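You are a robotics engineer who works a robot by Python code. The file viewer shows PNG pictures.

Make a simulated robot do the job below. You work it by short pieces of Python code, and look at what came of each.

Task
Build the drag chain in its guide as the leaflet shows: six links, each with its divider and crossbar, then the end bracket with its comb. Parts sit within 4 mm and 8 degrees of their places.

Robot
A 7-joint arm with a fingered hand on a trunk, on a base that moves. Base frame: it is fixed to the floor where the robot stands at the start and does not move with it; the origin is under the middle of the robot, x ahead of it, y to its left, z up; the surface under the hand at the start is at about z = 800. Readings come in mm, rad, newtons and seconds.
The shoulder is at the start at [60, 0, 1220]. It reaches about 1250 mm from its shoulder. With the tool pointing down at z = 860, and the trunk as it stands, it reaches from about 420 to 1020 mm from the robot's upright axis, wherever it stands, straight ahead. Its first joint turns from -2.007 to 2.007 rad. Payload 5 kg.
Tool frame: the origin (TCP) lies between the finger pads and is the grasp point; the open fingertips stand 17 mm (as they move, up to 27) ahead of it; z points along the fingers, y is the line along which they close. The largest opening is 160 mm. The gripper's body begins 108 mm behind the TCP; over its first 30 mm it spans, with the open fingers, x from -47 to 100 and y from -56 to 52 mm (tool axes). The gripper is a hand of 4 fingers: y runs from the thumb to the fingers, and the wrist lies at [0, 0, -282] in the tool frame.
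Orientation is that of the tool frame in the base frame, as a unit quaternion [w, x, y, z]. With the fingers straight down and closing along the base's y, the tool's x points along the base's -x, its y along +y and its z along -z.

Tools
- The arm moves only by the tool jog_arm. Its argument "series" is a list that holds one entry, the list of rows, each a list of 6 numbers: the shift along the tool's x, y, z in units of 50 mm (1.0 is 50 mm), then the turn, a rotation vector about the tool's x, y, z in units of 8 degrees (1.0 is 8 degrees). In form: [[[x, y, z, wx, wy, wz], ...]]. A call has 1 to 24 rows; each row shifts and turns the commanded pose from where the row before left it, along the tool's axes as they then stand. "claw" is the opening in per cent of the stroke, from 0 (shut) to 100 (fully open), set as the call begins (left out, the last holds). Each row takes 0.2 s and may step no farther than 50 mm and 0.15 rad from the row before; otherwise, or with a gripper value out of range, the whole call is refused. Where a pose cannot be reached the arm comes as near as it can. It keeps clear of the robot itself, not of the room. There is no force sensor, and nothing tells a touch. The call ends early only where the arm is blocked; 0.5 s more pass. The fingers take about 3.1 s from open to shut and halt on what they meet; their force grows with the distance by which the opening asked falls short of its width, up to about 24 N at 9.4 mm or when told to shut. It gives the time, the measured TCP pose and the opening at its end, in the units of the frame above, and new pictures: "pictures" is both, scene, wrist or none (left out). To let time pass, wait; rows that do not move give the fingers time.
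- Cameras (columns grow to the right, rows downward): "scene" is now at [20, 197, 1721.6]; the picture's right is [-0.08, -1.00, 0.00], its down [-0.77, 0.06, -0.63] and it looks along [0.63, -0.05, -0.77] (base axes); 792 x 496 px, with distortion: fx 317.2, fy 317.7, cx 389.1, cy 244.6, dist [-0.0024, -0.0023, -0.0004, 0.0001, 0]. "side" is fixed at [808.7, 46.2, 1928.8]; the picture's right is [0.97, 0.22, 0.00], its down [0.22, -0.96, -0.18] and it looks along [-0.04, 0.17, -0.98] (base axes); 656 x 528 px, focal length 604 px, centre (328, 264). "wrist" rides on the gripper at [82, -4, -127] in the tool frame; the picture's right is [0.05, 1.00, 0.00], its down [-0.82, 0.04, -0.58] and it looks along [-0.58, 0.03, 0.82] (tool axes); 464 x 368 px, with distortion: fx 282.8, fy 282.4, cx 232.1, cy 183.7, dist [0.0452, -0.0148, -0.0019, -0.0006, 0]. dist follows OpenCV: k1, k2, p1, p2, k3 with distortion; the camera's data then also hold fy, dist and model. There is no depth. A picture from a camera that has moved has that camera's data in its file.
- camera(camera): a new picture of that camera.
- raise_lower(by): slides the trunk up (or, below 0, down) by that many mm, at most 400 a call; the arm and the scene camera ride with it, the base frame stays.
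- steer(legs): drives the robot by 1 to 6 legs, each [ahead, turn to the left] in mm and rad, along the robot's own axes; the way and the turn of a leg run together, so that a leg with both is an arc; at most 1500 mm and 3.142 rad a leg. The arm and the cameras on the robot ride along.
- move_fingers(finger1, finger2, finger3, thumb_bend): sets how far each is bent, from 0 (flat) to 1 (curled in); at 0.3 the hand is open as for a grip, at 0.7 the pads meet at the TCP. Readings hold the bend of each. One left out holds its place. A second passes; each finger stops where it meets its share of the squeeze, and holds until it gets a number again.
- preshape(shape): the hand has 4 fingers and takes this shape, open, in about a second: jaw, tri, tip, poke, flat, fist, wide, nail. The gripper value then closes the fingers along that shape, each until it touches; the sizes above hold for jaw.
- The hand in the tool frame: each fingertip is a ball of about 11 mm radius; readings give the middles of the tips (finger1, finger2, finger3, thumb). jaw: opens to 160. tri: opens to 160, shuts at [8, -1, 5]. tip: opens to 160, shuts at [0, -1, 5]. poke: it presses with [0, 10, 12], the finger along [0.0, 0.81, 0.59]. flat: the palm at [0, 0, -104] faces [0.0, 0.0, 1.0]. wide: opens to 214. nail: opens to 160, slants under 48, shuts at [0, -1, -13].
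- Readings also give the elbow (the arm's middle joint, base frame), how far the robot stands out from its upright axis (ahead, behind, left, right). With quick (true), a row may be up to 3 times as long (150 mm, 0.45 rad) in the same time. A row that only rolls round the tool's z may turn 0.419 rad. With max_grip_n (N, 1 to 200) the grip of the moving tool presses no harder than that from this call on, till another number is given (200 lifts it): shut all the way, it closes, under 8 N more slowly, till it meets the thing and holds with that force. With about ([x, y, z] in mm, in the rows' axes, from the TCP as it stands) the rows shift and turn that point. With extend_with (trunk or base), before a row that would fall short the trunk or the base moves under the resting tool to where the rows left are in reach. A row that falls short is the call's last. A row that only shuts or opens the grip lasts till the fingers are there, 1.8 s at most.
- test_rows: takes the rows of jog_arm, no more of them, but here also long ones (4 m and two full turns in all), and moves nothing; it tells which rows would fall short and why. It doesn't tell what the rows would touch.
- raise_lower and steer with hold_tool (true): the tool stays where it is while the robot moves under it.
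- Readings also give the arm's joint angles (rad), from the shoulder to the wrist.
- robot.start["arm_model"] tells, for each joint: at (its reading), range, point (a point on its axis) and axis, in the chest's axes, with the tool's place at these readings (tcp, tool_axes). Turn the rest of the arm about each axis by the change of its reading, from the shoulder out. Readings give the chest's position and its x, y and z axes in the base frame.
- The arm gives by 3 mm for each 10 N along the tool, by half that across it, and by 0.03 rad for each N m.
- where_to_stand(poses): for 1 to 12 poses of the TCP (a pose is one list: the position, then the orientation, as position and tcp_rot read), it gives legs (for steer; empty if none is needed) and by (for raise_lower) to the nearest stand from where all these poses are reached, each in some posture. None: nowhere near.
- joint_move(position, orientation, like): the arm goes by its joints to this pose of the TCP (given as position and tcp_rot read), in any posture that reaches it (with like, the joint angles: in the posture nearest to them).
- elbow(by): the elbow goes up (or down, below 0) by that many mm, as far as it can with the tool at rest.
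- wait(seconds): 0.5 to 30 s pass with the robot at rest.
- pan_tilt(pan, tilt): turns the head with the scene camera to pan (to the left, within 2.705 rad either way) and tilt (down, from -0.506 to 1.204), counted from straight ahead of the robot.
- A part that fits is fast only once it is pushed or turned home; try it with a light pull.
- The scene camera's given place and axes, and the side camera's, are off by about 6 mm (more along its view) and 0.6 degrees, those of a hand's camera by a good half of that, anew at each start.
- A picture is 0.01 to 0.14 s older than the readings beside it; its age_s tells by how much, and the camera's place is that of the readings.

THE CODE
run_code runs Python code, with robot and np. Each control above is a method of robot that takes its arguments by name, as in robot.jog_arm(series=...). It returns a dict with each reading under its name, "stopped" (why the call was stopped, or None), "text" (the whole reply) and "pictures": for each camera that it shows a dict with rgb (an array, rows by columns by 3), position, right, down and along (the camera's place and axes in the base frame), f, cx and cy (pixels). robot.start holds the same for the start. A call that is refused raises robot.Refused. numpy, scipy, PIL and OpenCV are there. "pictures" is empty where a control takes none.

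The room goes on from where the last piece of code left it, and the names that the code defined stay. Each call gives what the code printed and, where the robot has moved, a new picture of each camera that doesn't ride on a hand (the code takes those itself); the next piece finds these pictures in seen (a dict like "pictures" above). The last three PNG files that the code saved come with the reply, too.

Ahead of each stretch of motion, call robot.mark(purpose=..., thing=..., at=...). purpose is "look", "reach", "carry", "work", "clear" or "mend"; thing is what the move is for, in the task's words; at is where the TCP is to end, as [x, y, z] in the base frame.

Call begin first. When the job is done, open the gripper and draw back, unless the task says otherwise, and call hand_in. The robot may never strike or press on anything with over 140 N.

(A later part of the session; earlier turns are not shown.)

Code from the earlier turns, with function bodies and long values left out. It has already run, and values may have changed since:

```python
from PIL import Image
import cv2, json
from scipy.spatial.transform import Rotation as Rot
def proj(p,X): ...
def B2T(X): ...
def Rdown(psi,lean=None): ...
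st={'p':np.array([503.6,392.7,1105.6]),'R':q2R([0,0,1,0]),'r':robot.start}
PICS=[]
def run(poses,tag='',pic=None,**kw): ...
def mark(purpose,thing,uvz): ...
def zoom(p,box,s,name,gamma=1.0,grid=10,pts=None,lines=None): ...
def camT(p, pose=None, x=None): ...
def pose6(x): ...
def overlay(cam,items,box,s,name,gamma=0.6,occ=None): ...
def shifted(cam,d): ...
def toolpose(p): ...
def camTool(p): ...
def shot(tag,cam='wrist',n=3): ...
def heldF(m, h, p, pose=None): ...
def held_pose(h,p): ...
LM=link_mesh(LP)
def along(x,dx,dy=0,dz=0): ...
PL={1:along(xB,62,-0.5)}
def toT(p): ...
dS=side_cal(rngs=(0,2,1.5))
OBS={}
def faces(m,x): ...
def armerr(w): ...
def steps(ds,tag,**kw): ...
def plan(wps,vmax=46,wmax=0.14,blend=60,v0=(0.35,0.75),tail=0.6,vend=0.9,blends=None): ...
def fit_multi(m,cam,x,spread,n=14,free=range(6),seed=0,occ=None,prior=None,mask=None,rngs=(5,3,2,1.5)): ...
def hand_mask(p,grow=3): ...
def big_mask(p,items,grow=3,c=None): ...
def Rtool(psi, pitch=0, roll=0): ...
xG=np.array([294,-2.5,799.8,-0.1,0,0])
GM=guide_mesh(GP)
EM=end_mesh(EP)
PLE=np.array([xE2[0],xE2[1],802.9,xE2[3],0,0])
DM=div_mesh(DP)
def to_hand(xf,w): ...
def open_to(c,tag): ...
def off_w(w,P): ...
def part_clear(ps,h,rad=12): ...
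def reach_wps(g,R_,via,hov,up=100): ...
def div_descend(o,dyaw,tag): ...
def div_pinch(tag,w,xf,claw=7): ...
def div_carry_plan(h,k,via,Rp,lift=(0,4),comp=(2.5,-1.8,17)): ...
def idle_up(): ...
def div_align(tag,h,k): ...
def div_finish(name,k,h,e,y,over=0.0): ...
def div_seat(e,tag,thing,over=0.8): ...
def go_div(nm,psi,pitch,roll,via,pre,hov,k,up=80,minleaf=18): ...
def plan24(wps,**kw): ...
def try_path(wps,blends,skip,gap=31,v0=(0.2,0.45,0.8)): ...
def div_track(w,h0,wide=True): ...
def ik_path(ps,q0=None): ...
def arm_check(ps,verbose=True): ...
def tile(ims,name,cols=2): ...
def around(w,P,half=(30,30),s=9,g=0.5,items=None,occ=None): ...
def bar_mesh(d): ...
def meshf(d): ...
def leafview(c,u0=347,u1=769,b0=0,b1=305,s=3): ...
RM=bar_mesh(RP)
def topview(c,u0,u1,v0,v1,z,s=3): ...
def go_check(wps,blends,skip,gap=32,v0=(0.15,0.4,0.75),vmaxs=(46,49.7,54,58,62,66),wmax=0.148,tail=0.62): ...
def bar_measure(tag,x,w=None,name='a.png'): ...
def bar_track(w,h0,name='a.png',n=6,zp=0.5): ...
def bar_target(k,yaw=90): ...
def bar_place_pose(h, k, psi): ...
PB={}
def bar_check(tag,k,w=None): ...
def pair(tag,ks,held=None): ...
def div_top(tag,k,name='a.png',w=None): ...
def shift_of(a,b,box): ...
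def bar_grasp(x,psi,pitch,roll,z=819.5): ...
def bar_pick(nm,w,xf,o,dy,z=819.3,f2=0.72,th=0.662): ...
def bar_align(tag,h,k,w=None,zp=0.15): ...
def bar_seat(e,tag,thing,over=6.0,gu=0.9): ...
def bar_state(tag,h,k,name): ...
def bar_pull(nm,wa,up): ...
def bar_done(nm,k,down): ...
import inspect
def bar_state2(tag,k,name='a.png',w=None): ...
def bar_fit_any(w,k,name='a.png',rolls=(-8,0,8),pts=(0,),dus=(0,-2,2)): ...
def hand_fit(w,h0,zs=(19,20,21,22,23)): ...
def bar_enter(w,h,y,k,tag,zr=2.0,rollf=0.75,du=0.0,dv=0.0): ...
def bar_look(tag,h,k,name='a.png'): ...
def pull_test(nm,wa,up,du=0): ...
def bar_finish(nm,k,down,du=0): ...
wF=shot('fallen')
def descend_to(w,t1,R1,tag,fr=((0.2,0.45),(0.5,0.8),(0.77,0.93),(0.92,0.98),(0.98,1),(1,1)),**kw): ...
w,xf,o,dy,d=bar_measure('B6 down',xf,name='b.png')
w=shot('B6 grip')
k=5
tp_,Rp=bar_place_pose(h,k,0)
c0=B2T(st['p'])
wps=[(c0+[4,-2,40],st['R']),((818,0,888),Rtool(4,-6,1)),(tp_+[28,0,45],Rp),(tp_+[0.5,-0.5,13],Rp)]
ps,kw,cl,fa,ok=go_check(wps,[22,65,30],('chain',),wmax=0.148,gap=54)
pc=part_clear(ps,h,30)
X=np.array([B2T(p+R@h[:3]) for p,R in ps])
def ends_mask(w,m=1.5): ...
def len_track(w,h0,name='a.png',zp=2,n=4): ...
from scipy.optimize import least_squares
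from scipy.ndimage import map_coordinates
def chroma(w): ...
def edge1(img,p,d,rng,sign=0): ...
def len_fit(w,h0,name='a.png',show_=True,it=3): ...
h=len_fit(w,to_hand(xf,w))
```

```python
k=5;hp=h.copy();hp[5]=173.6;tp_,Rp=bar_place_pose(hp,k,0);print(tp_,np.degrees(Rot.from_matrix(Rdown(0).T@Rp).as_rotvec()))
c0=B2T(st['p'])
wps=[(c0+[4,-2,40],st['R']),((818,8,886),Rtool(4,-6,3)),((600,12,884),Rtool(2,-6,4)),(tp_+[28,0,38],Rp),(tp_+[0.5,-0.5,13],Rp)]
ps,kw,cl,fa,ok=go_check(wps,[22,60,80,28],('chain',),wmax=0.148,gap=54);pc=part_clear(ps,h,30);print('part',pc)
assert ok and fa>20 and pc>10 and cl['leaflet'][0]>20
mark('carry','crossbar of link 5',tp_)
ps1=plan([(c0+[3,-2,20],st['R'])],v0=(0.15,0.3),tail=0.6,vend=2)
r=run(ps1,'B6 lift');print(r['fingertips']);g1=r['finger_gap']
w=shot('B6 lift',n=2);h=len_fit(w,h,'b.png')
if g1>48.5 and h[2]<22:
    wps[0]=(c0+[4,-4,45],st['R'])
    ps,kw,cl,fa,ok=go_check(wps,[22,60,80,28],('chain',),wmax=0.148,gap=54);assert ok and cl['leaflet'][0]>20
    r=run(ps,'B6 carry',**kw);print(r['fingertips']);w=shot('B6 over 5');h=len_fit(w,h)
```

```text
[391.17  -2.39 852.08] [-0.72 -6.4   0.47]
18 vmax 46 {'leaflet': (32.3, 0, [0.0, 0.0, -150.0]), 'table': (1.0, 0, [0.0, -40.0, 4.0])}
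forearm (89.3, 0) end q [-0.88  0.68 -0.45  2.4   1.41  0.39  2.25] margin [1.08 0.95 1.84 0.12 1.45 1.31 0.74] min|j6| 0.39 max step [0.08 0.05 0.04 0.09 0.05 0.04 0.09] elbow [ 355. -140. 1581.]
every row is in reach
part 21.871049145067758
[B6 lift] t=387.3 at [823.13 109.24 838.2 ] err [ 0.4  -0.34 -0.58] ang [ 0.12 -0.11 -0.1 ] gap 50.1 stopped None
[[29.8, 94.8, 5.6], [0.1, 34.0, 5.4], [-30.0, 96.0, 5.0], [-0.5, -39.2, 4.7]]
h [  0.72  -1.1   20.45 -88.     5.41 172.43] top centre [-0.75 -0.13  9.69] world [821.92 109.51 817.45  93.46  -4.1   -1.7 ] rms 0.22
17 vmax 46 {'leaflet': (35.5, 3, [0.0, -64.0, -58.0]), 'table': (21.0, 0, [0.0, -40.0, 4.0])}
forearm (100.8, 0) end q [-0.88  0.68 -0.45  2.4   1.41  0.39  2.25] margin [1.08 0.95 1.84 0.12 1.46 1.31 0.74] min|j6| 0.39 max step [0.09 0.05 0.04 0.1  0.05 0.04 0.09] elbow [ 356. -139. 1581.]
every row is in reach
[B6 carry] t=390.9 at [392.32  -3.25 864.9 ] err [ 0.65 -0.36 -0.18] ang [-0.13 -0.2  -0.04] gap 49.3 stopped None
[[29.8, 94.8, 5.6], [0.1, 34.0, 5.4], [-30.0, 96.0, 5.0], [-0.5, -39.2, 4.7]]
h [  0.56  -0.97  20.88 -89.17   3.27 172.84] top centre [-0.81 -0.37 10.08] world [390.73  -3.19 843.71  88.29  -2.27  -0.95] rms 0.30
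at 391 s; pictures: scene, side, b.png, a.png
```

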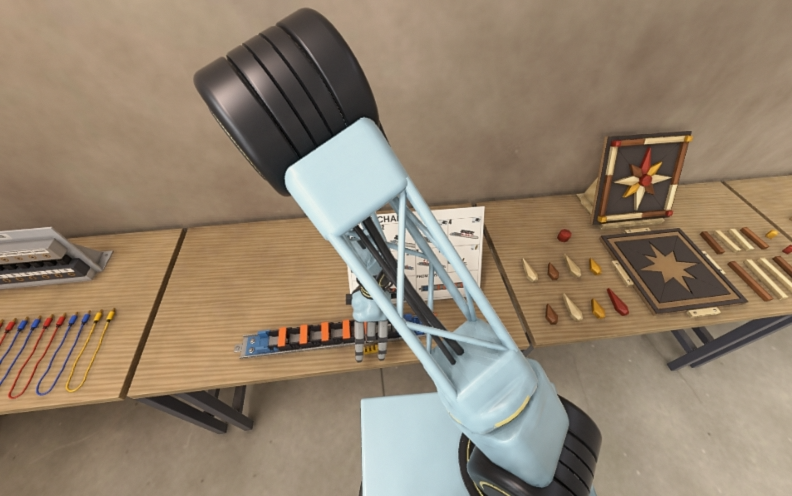

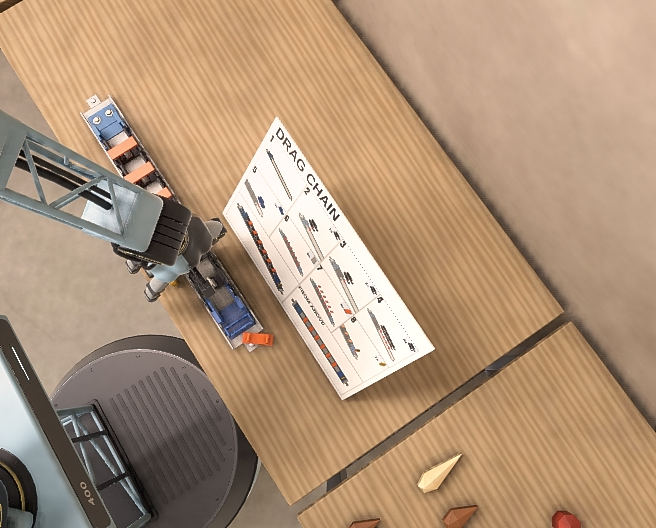

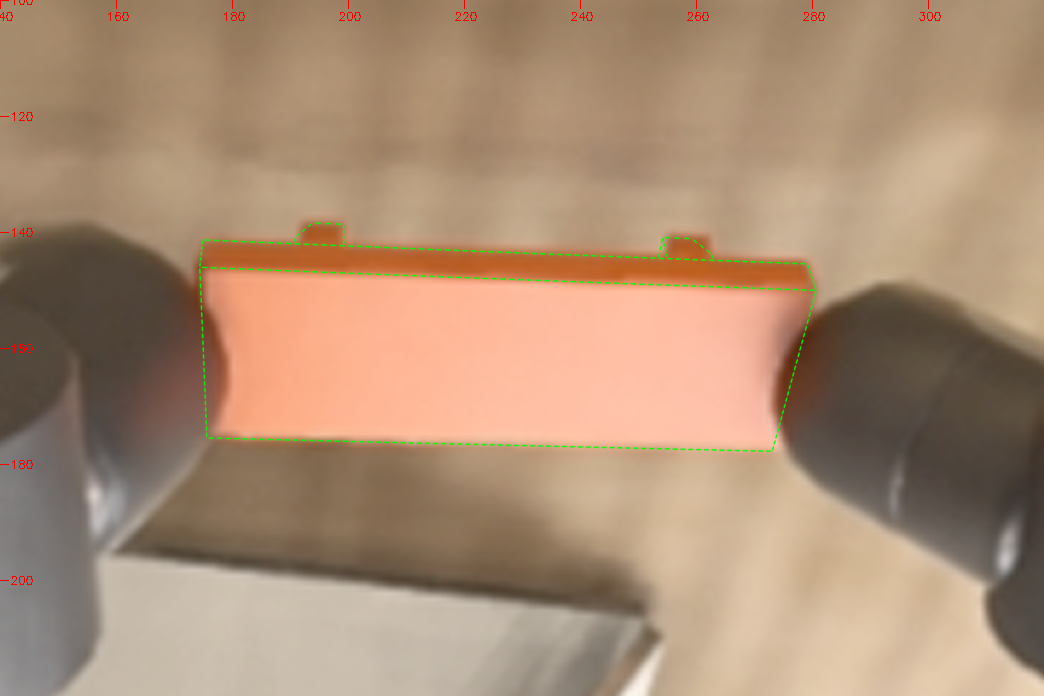

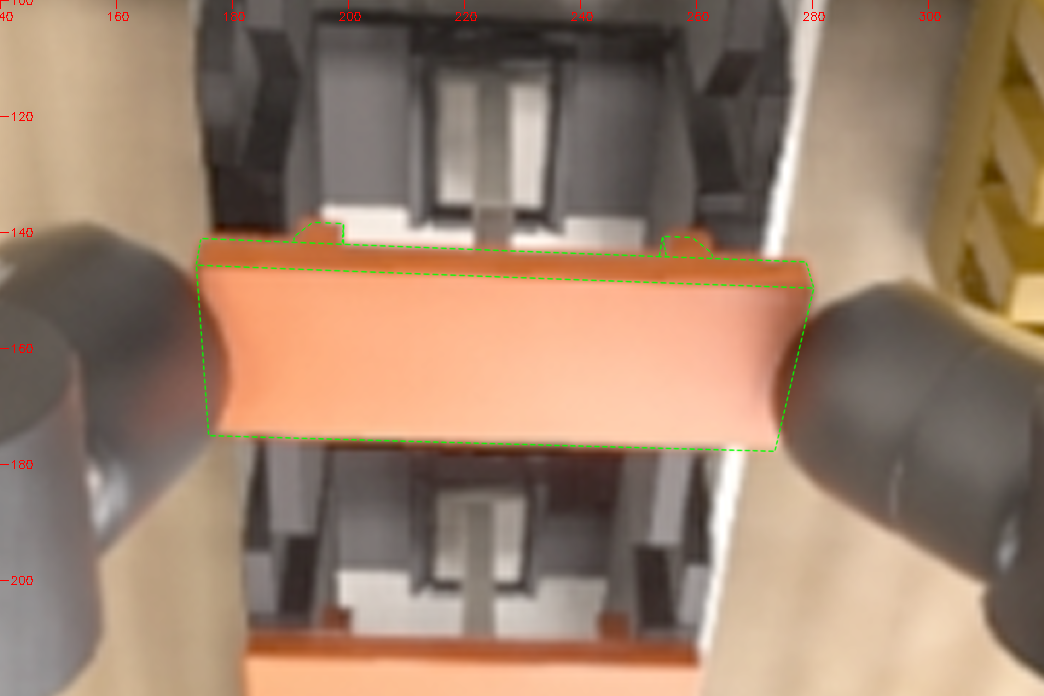

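```python
src=inspect.getsource(len_fit).replace("np.array([5,5,4,5,3,4])","np.array(pr)").replace("it=3)","it=3,pr=(5,5,3,4,0.4,2))");exec(src)
h=len_fit(w,np.array([0.6,-0.6,20.4,-90.5,0.7,173.4]),show_=False)
def link_fit2(w,k,items,box=(150,80,310,220),s=6.5,name='b.png'):
    c=camT(w);mk=big_mask(w,items,2,c)
    occ=np.vstack([faces(LM,PL[j]) for j in(k-1,k+1) if j in PL]+([faces(EM,PLE)] if k==6 else []))
    y=fit_multi(LM,c,PL[k],[1.0,0.8,0,0.3,0,0],n=6,free=(0,1,3),prior=[3,3,1,0.7,1,1],occ=occ,mask=mk,rngs=(2.5,1.5,1.2))
    overlay(c,[(LM,y,(0,255,0))],box,s,name,0.55,occ=np.vstack([occ]+items));return y
items=[heldF(RM,h,w)]+[faces(RM,PB[j]) for j in PB]+[faces(DM,along(PL[j],0,0,4.6)) for j in(4,5,6)]
y=link_fit2(w,5,items);print(PL[5]);xl=held_pose(h,w);print(along(xl,0,0,8)[:3]-[0,0,8]-along(y,0,0,29.5)[:3],(xl[3]-y[3])%180-90,armerr(w))
c=camT(w);x4=fit_multi(RM,c,bar_target(4,-90),[1,1,0,1,0,0],free=(0,1,3),n=4,mask=hand_mask(w,1),rngs=(3,2,1.5,1.2));print(PL[4])
```

```text
h [  0.38  -0.54  21.12 -90.64   0.69 173.04] top centre [-0.94 -0.4  10.3 ] world [390.53  -3.62 843.49  90.03   0.14  -0.72] rms 0.29
best [389.46  -2.15 802.9   -0.42   0.     0.  ] score 6.00
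[389.7  -2.2 802.9   0.    0.    0. ]
[ 0.97 -1.45 11.09] 0.44741886484408155 [ 0.77 -0.96 -0.55]
best [326.21  -2.32 832.2  -90.21   0.     0.  ] score 8.78
[328.83  -1.57 802.9   -0.08   0.     0.  ]
at 391 s; pictures: b.png
```

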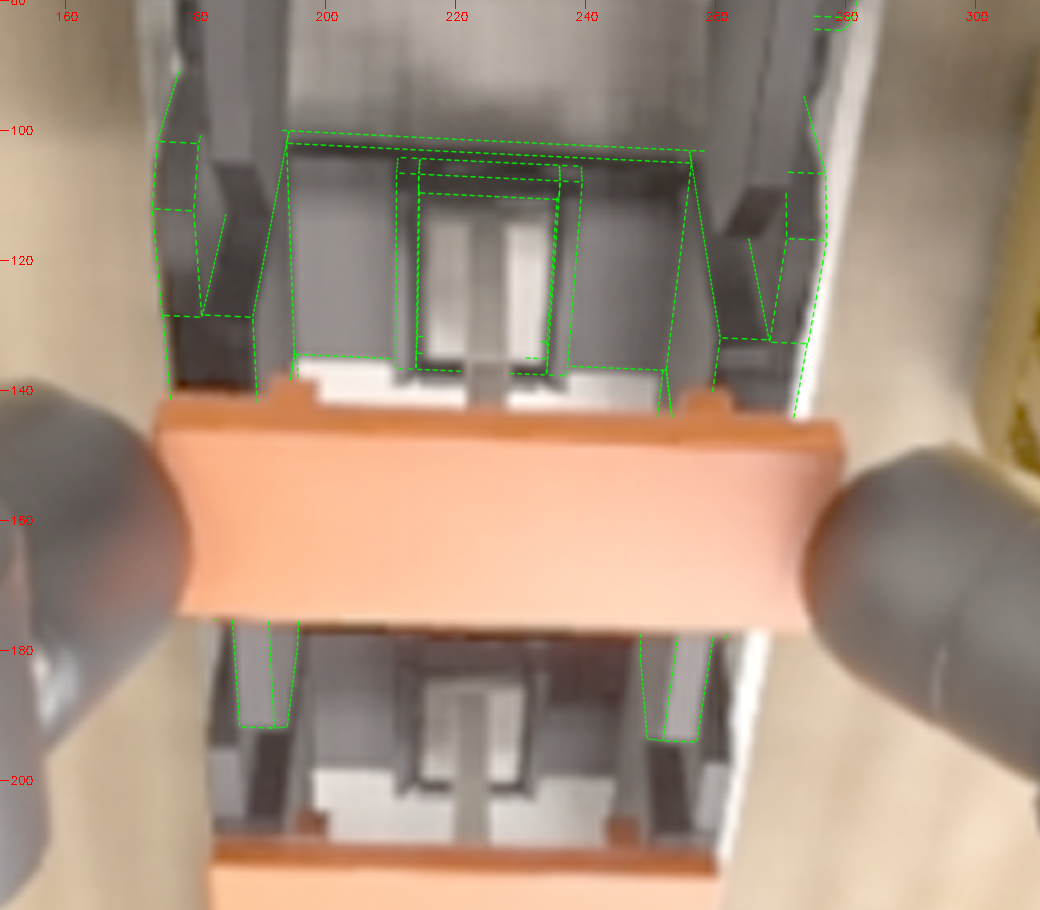

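```python
y5=y.copy();y5[3]=-0.3
r=bar_enter(w,h,y5,5,'B6 enter',zr=2.0,rollf=0.0,du=0.4)
w=shot('B6 entered');h2=len_fit(w,h)
items=[heldF(RM,h2,w)]+[faces(RM,PB[j]) for j in PB]+[faces(DM,along(PL[j],0,0,4.6)) for j in(4,5,6)]
y=link_fit2(w,5,items);xl=held_pose(h2,w);print(along(xl,0,0,8)[:3]-[0,0,8]-along(y,0,0,29.5)[:3],(xl[3]-y[3])%180-90,armerr(w))
```

```text
move [-0.57  1.41 -9.09] [ 0.14 -0.   -0.21]
[B6 enter] t=392.7 at [390.27  -1.06 855.7 ] err [-0.83  0.42 -0.29] ang [-0.27 -0.2   0.18] gap 49.3 stopped None
[[29.8, 94.8, 5.6], [0.1, 34.0, 5.4], [-30.0, 96.0, 5.0], [0.6, -38.0, 3.7]]
h [ -0.07  -0.44  21.98 -90.79   0.71 173.59] top centre [-1.28 -0.29 11.15] world [388.41  -0.97 834.56  90.18   0.12  -0.2 ] rms 0.33
best [389.67  -1.59 802.9   -0.45   0.     0.  ] score 5.95
[-1.29  0.63  2.16] 0.6261962543719619 [-0.25  0.39  0.41]
at 393 s; pictures: scene, side, a.png, b.png
```

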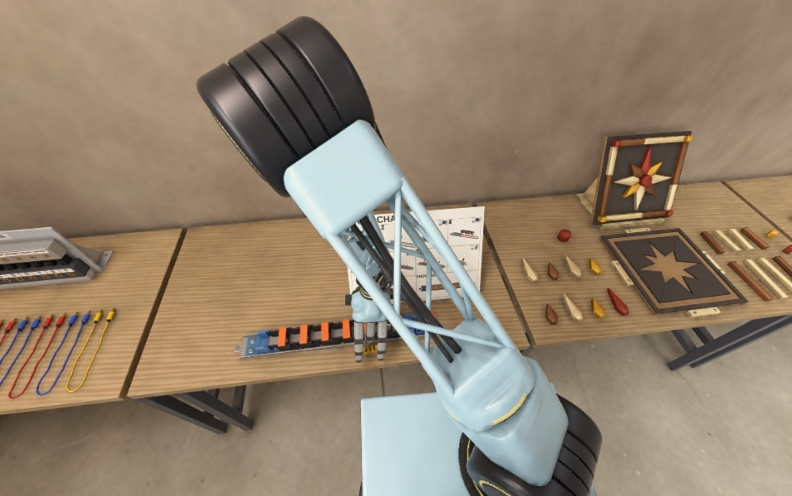

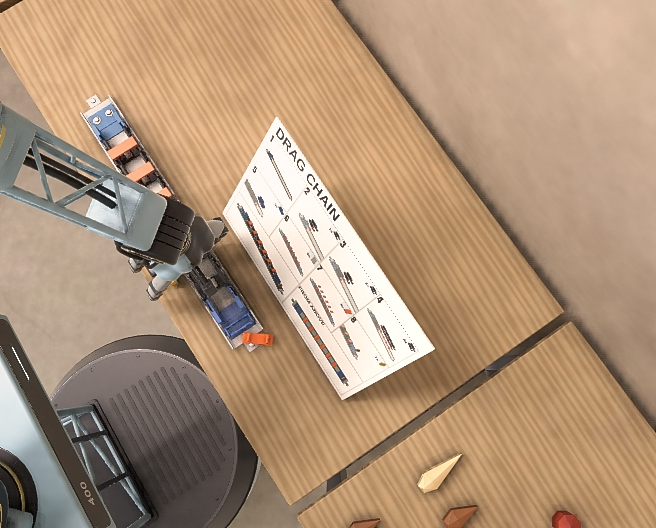

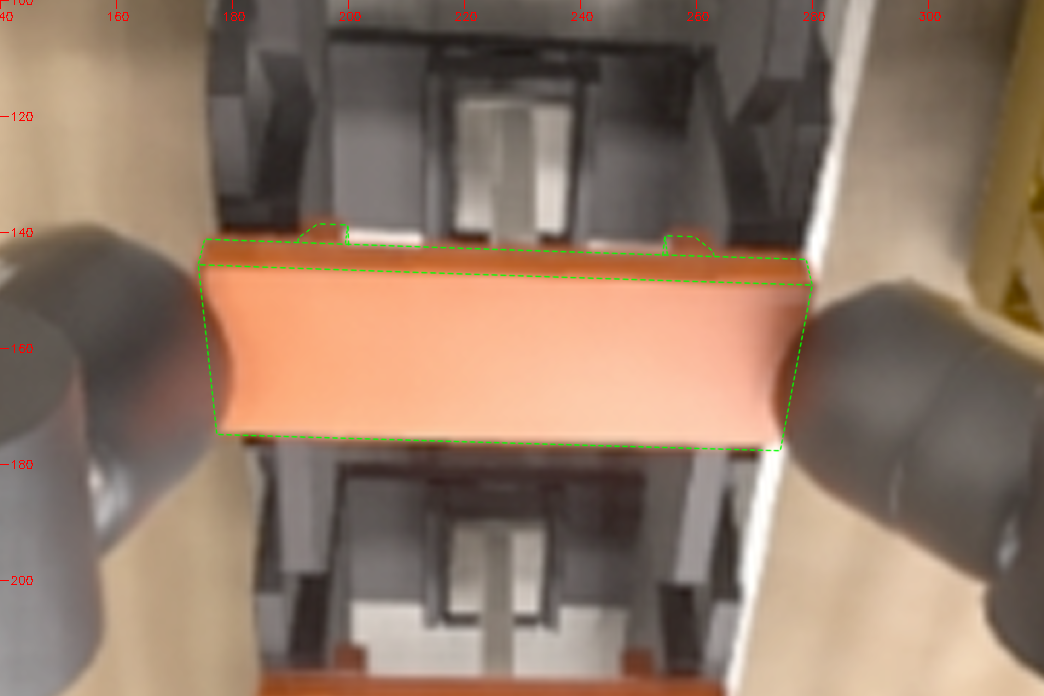

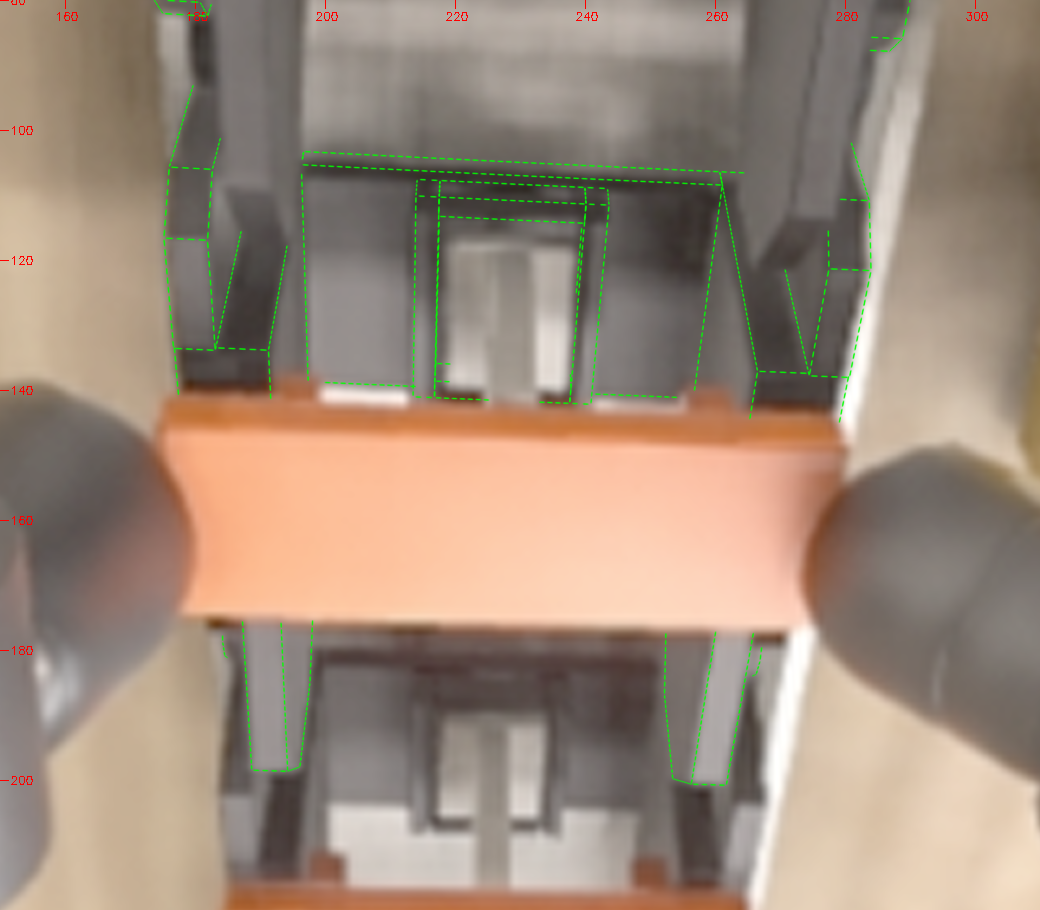

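```python
PL[5][:2]=[389.9,-1.7]
r=steps([(0.9,-0.3,-0.6),(1.4,-0.4,-2.0),(1.4,-0.4,-4.5),(1.4,-0.4,-6.8),(1.4,-0.4,-7.8),(1.4,-0.4,-8.0)],'B6 press');print(r['fingertips'])
def len_state(tag,h,k,dz=0):
    w=shot(tag);h0=h.copy();h0[2]+=dz;h2=len_fit(w,h0)
    items=[heldF(RM,h2,w)]+[faces(RM,PB[j]) for j in PB if j!=k]+[faces(DM,along(PL[j],0,0,4.6)) for j in(4,5,6)]
    y=link_fit2(w,k,items);xl=held_pose(h2,w);print('bar - place',along(xl,0,0,8)[:3]-[0,0,8]-along(y,0,0,29.5)[:3],'%.1f'%((xl[3]-y[3])%180-90),'arm',armerr(w));return w,h2,y
wa,h3,y=len_state('B6 pressed',h2,5,-2.5)
```

```text
[B6 press] t=394.1 at [392.91  -2.42 851.4 ] err [ 0.41 -0.54  3.41] ang [-0.16 -0.16  0.17] gap 50.3 stopped None
[[29.8, 94.8, 5.6], [0.1, 34.0, 5.4], [-30.0, 96.0, 5.0], [0.1, -39.2, 3.7]]
h [ -0.17  -0.79  19.85 -90.31   0.66 173.4 ] top centre [-1.43 -0.66  9.02] world [390.04  -1.26 830.57  89.71   0.07  -0.33] rms 0.35
best [391.35  -1.3  802.9   -0.33   0.     0.  ] score 5.82
bar - place [-1.35  0.05 -1.83] 0.0 arm [-0.12  0.07  2.3 ]
at 394 s; pictures: scene, side, a.png, b.png
```

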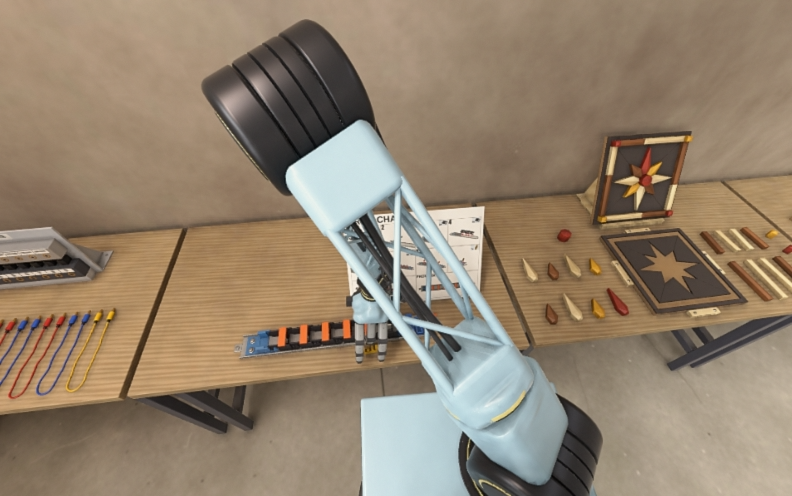

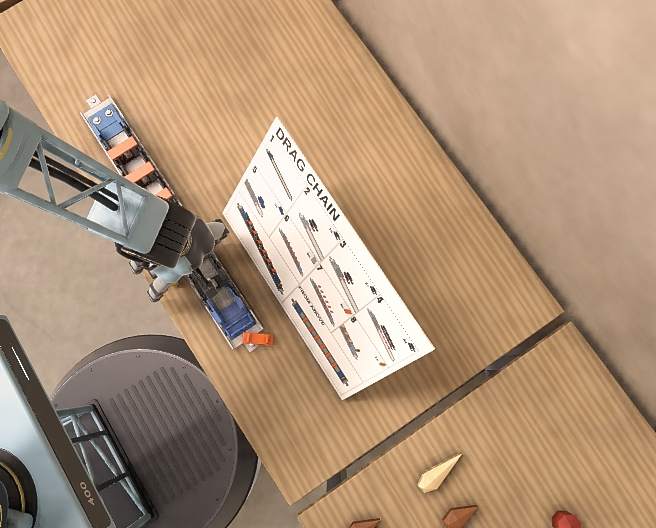

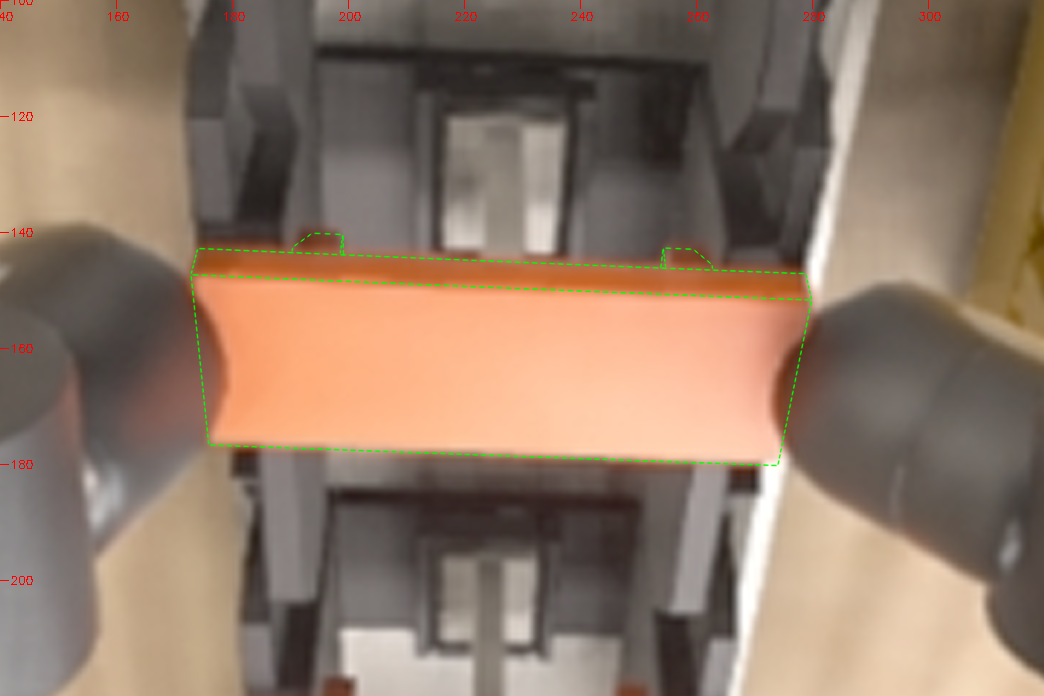

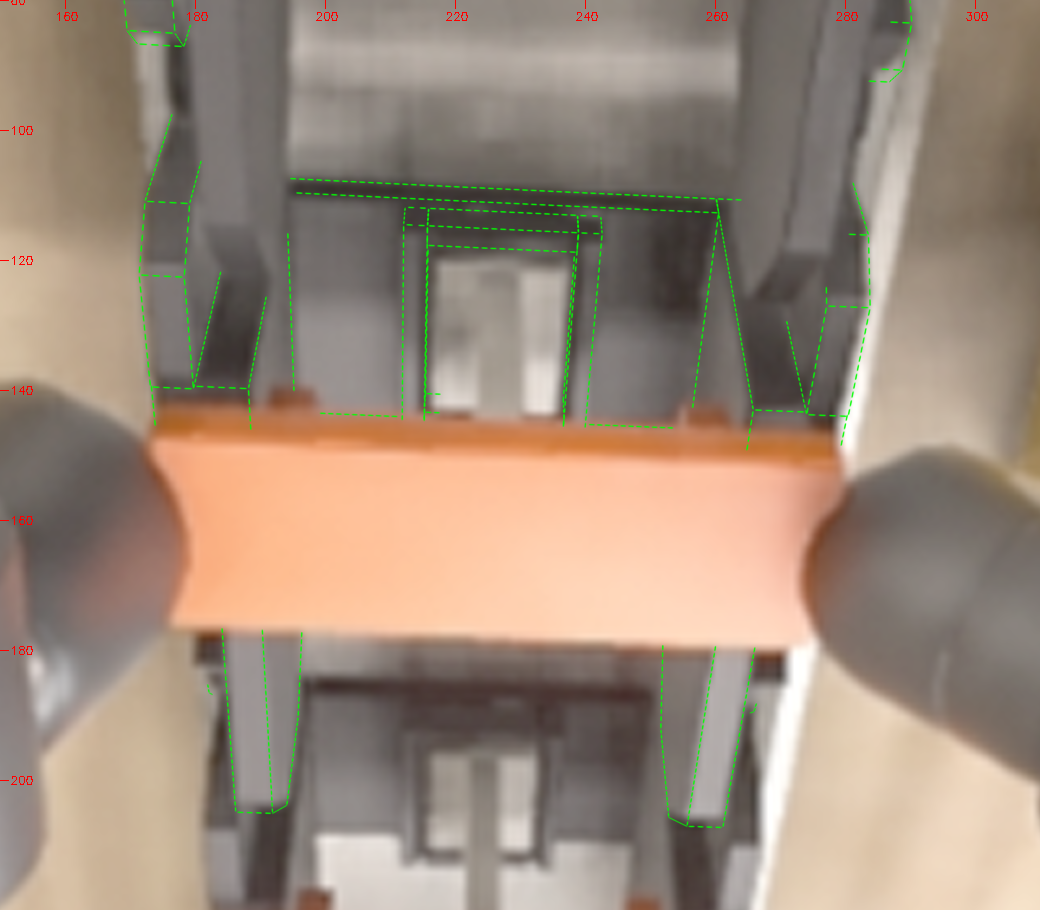

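```python
def pull_len(nm,wa,up,du=0):
    r=steps([(du*0.5,0,up*0.55),(du,0,up*0.9),(du,0,up)],nm+' pull');wb=shot(nm+' pull')
    print('hand rose %.1f'%(B2T(toolpose(wb)[0])[2]-B2T(toolpose(wa)[0])[2]),r['fingertips'])
    tile([zoom(a,(160,90,300,230),4.4,None,0.55) for a in(wa,wb)],'b.png')
    for n_,box in(('bar lug L',(188,136,204,150)),('bar lug R',(250,139,268,153)),('link L',(172,112,195,138)),('link R',(262,118,284,142)),('link far',(182,185,200,208)),('link far R',(250,185,268,210)),('prev bar',(180,212,270,232))): print(n_,shift_of(wa,wb,box))
    return wb
wb=pull_len('B6',wa,7.8)
```

```text
[B6 pull] t=395.1 at [390.86  -2.43 856.5 ] err [-1.64 -0.55  0.71] ang [-0.27 -0.2   0.18] gap 49.3 stopped None
hand rose 5.1 [[29.8, 94.6, 4.1], [0.1, 34.0, 5.4], [-30.0, 96.0, 5.0], [0.1, -39.2, 3.7]]
bar lug L [ 0.98  0.8  -2.4 ]
bar lug R [ 0.99  0.   -2.8 ]
link L [ 0.97  1.2  -2.8 ]
link R [ 0.96 -0.2  -3.2 ]
link far [ 0.78  0.2  -2.4 ]
link far R [ 0.68 -0.8  -1.4 ]
prev bar [ 0.98 -0.8  -5.2 ]
at 395 s; pictures: scene, side, b.png
```

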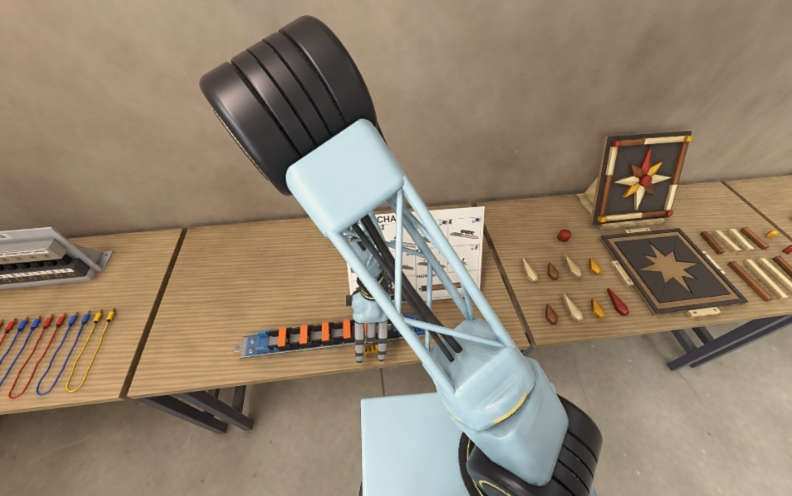

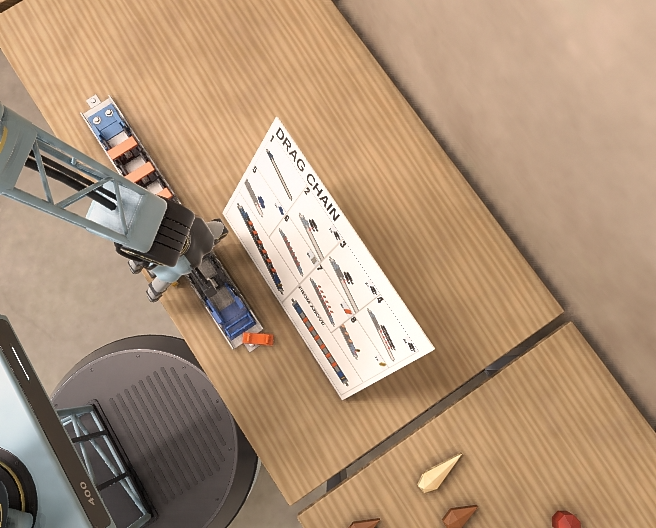

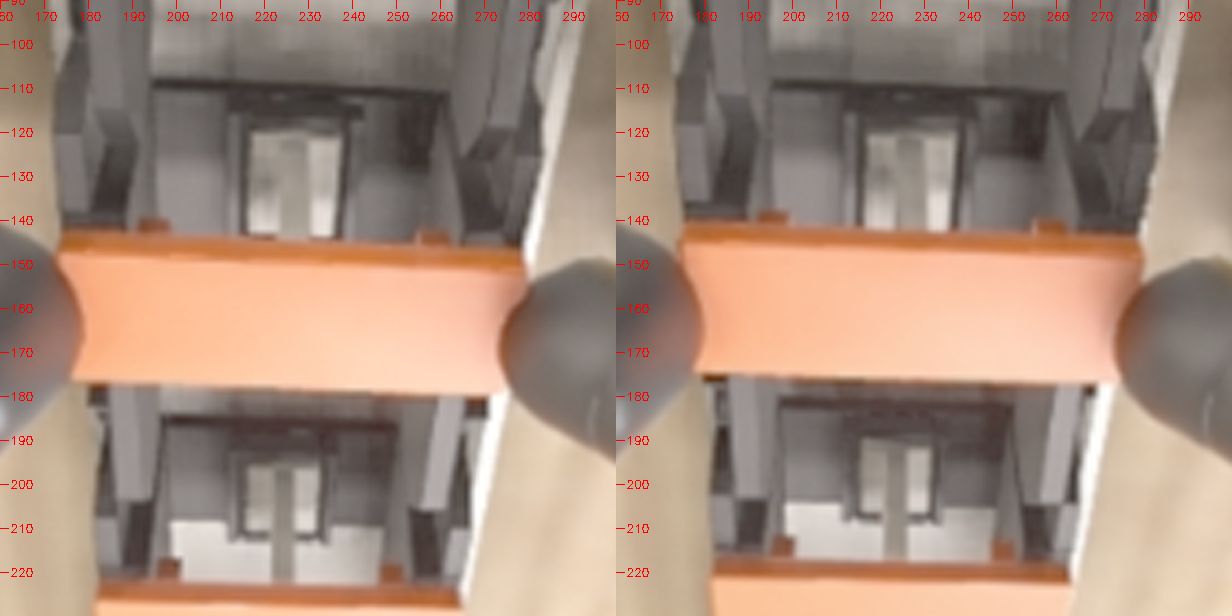

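```python
r=steps([(0.2,0,-2.8),(0.3,0,-4.8),(0.3,0,-5.6)],'B6 back')
mark('clear','crossbar of link 5',B2T(st['p']));r=open_to(44,'B6 open');print(r['fingertips'])
w=shot('B6 open');w=shot('B6 open');h3=len_fit(w,to_hand(bar_target(5,90),w),pr=(5,5,0.5,4,0.4,2))
items=[heldF(RM,h3,w)]+[faces(RM,PB[j]) for j in PB]+[faces(DM,along(PL[j],0,0,4.6)) for j in(4,5,6)]
y=link_fit2(w,5,items);xl=held_pose(h3,w);print('bar - place',along(xl,0,0,8)[:3]-[0,0,8]-along(y,0,0,29.5)[:3],'%.1f'%((xl[3]-y[3])%180-90))
PL[5][:2]=y[:2];PB[5]=bar_target(5,90)
```

```text
[B6 back] t=396.3 at [390.89  -1.44 852.6 ] err [-1.91  0.44  2.41] ang [-0.27 -0.2   0.18] gap 50.6 stopped None
[B6 open] t=398.0 at [393.42  -2.08 850.6 ] err [ 0.62 -0.2   0.41] ang [-0.27 -0.2   0.18] gap 70.6 stopped None
[[30.5, 123.8, -14.3], [0.0, 45.9, 6.1], [-30.3, 124.3, -14.1], [0.4, -47.9, 3.2]]
h [ -0.33  -0.43  19.22 -90.11   0.82 173.47] top centre [-1.56 -0.28  8.39] world [390.06  -1.98 831.96  89.5    0.07  -0.25] rms 0.36
best [390.62  -1.97 802.9   -0.42   0.     0.  ] score 6.06
bar - place [-0.6  -0.   -0.44] -0.1
at 398 s; pictures: scene, side, a.png, b.png
```

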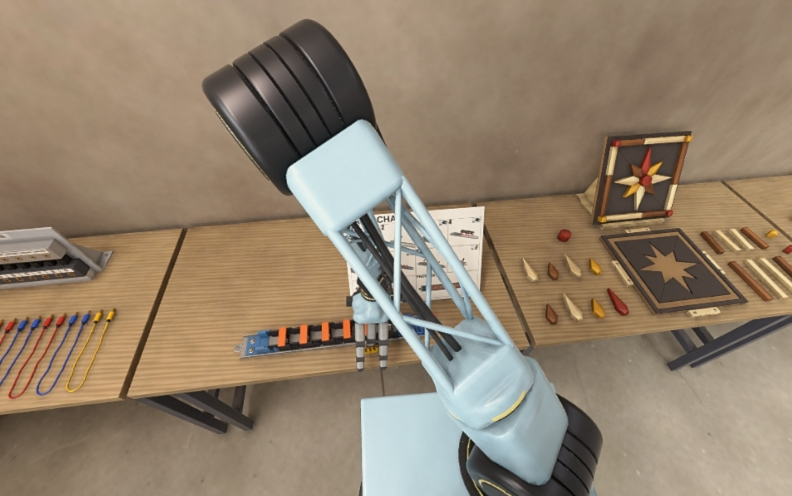

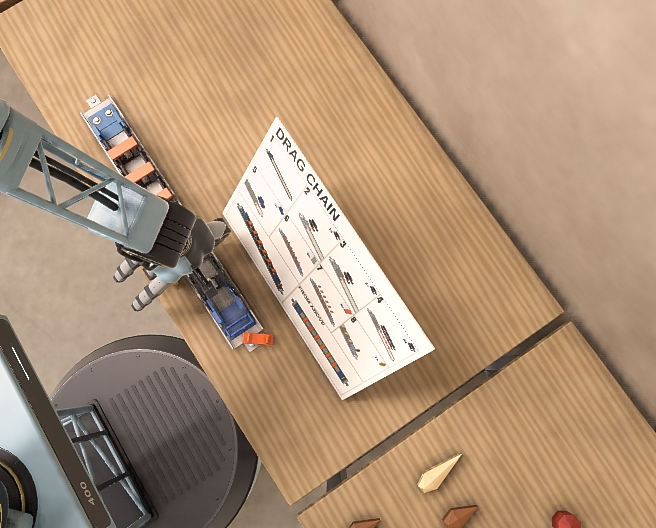

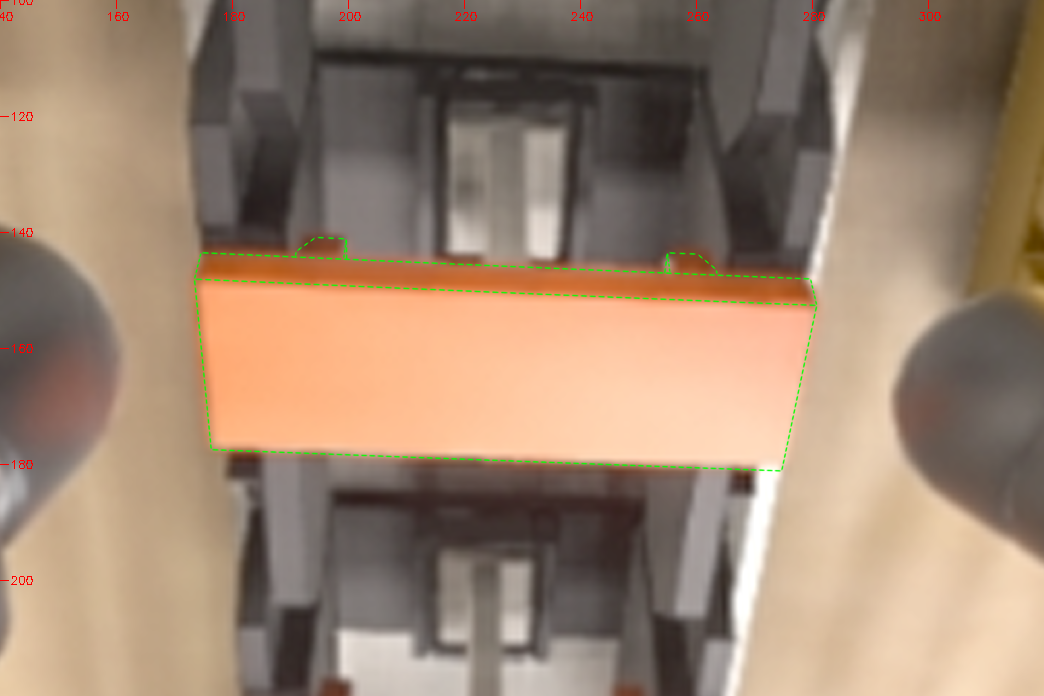

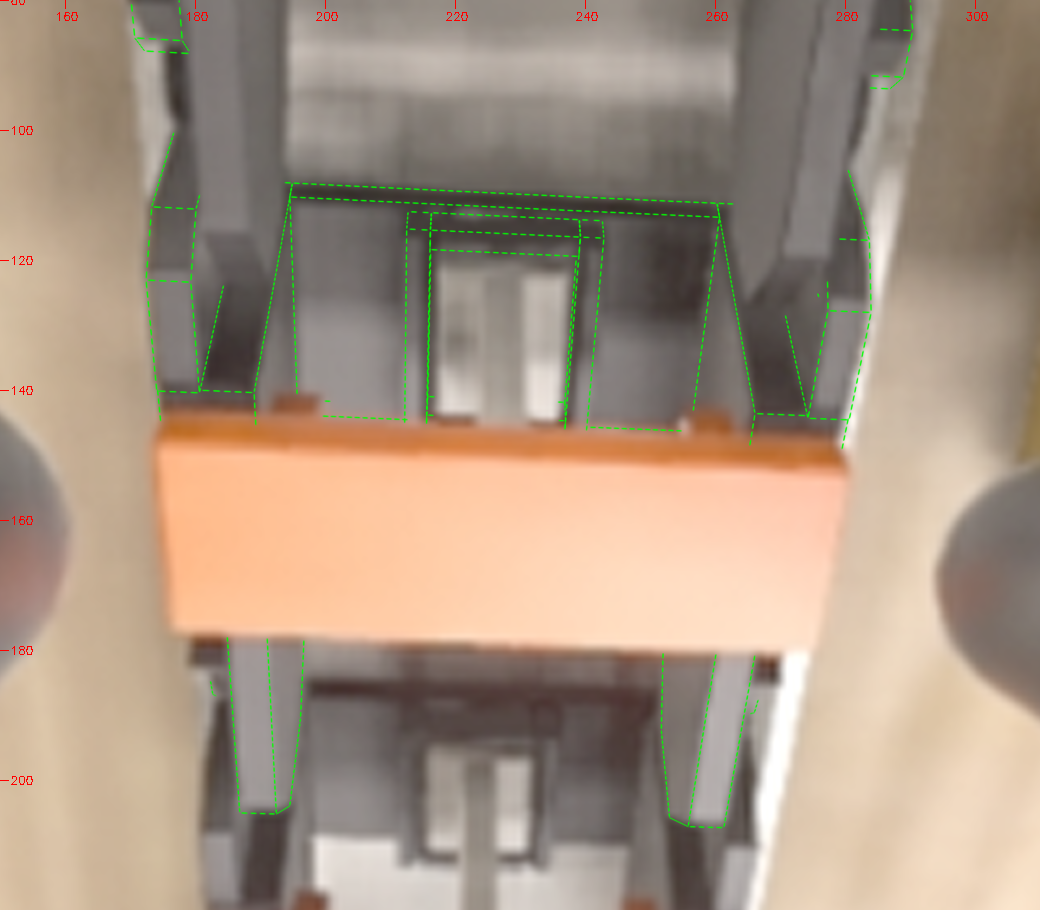

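```python
zoom(wF,(205,50,260,148),10,'a.png',1.3)
Vg=np.unique(faces(GM,xG).reshape(-1,3).round(1),axis=0);print(Vg[Vg[:,0]>500])
Ve=np.unique(faces(EM,PLE).reshape(-1,3).round(1),axis=0);print(Ve[(Ve[:,0]>520)&(Ve[:,1]>0)])
sd=shot('side now','side',n=6);sc=shifted(toT(sd),dS)
im=topview(sc,480,1020,-160,160,800,2.2);Image.fromarray(im).save('b.png')
c=camT(wF);im=topview(c,500,760,-140,100,800,4);Image.fromarray(im).save('c.png')
```

```text
[[574.9 -37.  799.8]
 [574.9 -37.  811.8]
 [574.9 -34.  799.8]
 [574.9 -34.  802.8]
 [574.9 -34.  811.8]
 [575.1  28.  799.8]
 [575.1  28.  802.8]
 [575.1  28.  811.8]
 [575.1  31.  799.8]
 [575.1  31.  811.8]]
[[527.8  18.8 802.9]
 [527.8  18.8 805.7]
 [527.8  18.8 839.1]
 [527.9  26.4 802.9]
 [527.9  26.4 805.7]
 [527.9  26.4 839.1]
 [537.5  21.9 805.7]
 [537.5  21.9 814.5]
 [537.5  21.9 814.9]
 [537.5  25.  805.7]
 [537.5  25.  814.9]
 [540.4  21.9 805.7]
 [540.4  21.9 814.5]
 [553.5  21.9 805.7]
 [553.5  21.9 814.5]
 [556.4  21.9 805.7]
 [556.4  21.9 814.5]
 [556.4  21.9 814.9]
 [556.4  25.  805.7]
 [556.4  25.  814.9]
 [560.3  26.4 802.9]
 [560.3  26.4 805.7]]
at 398 s; pictures: a.png, b.png, c.png
```

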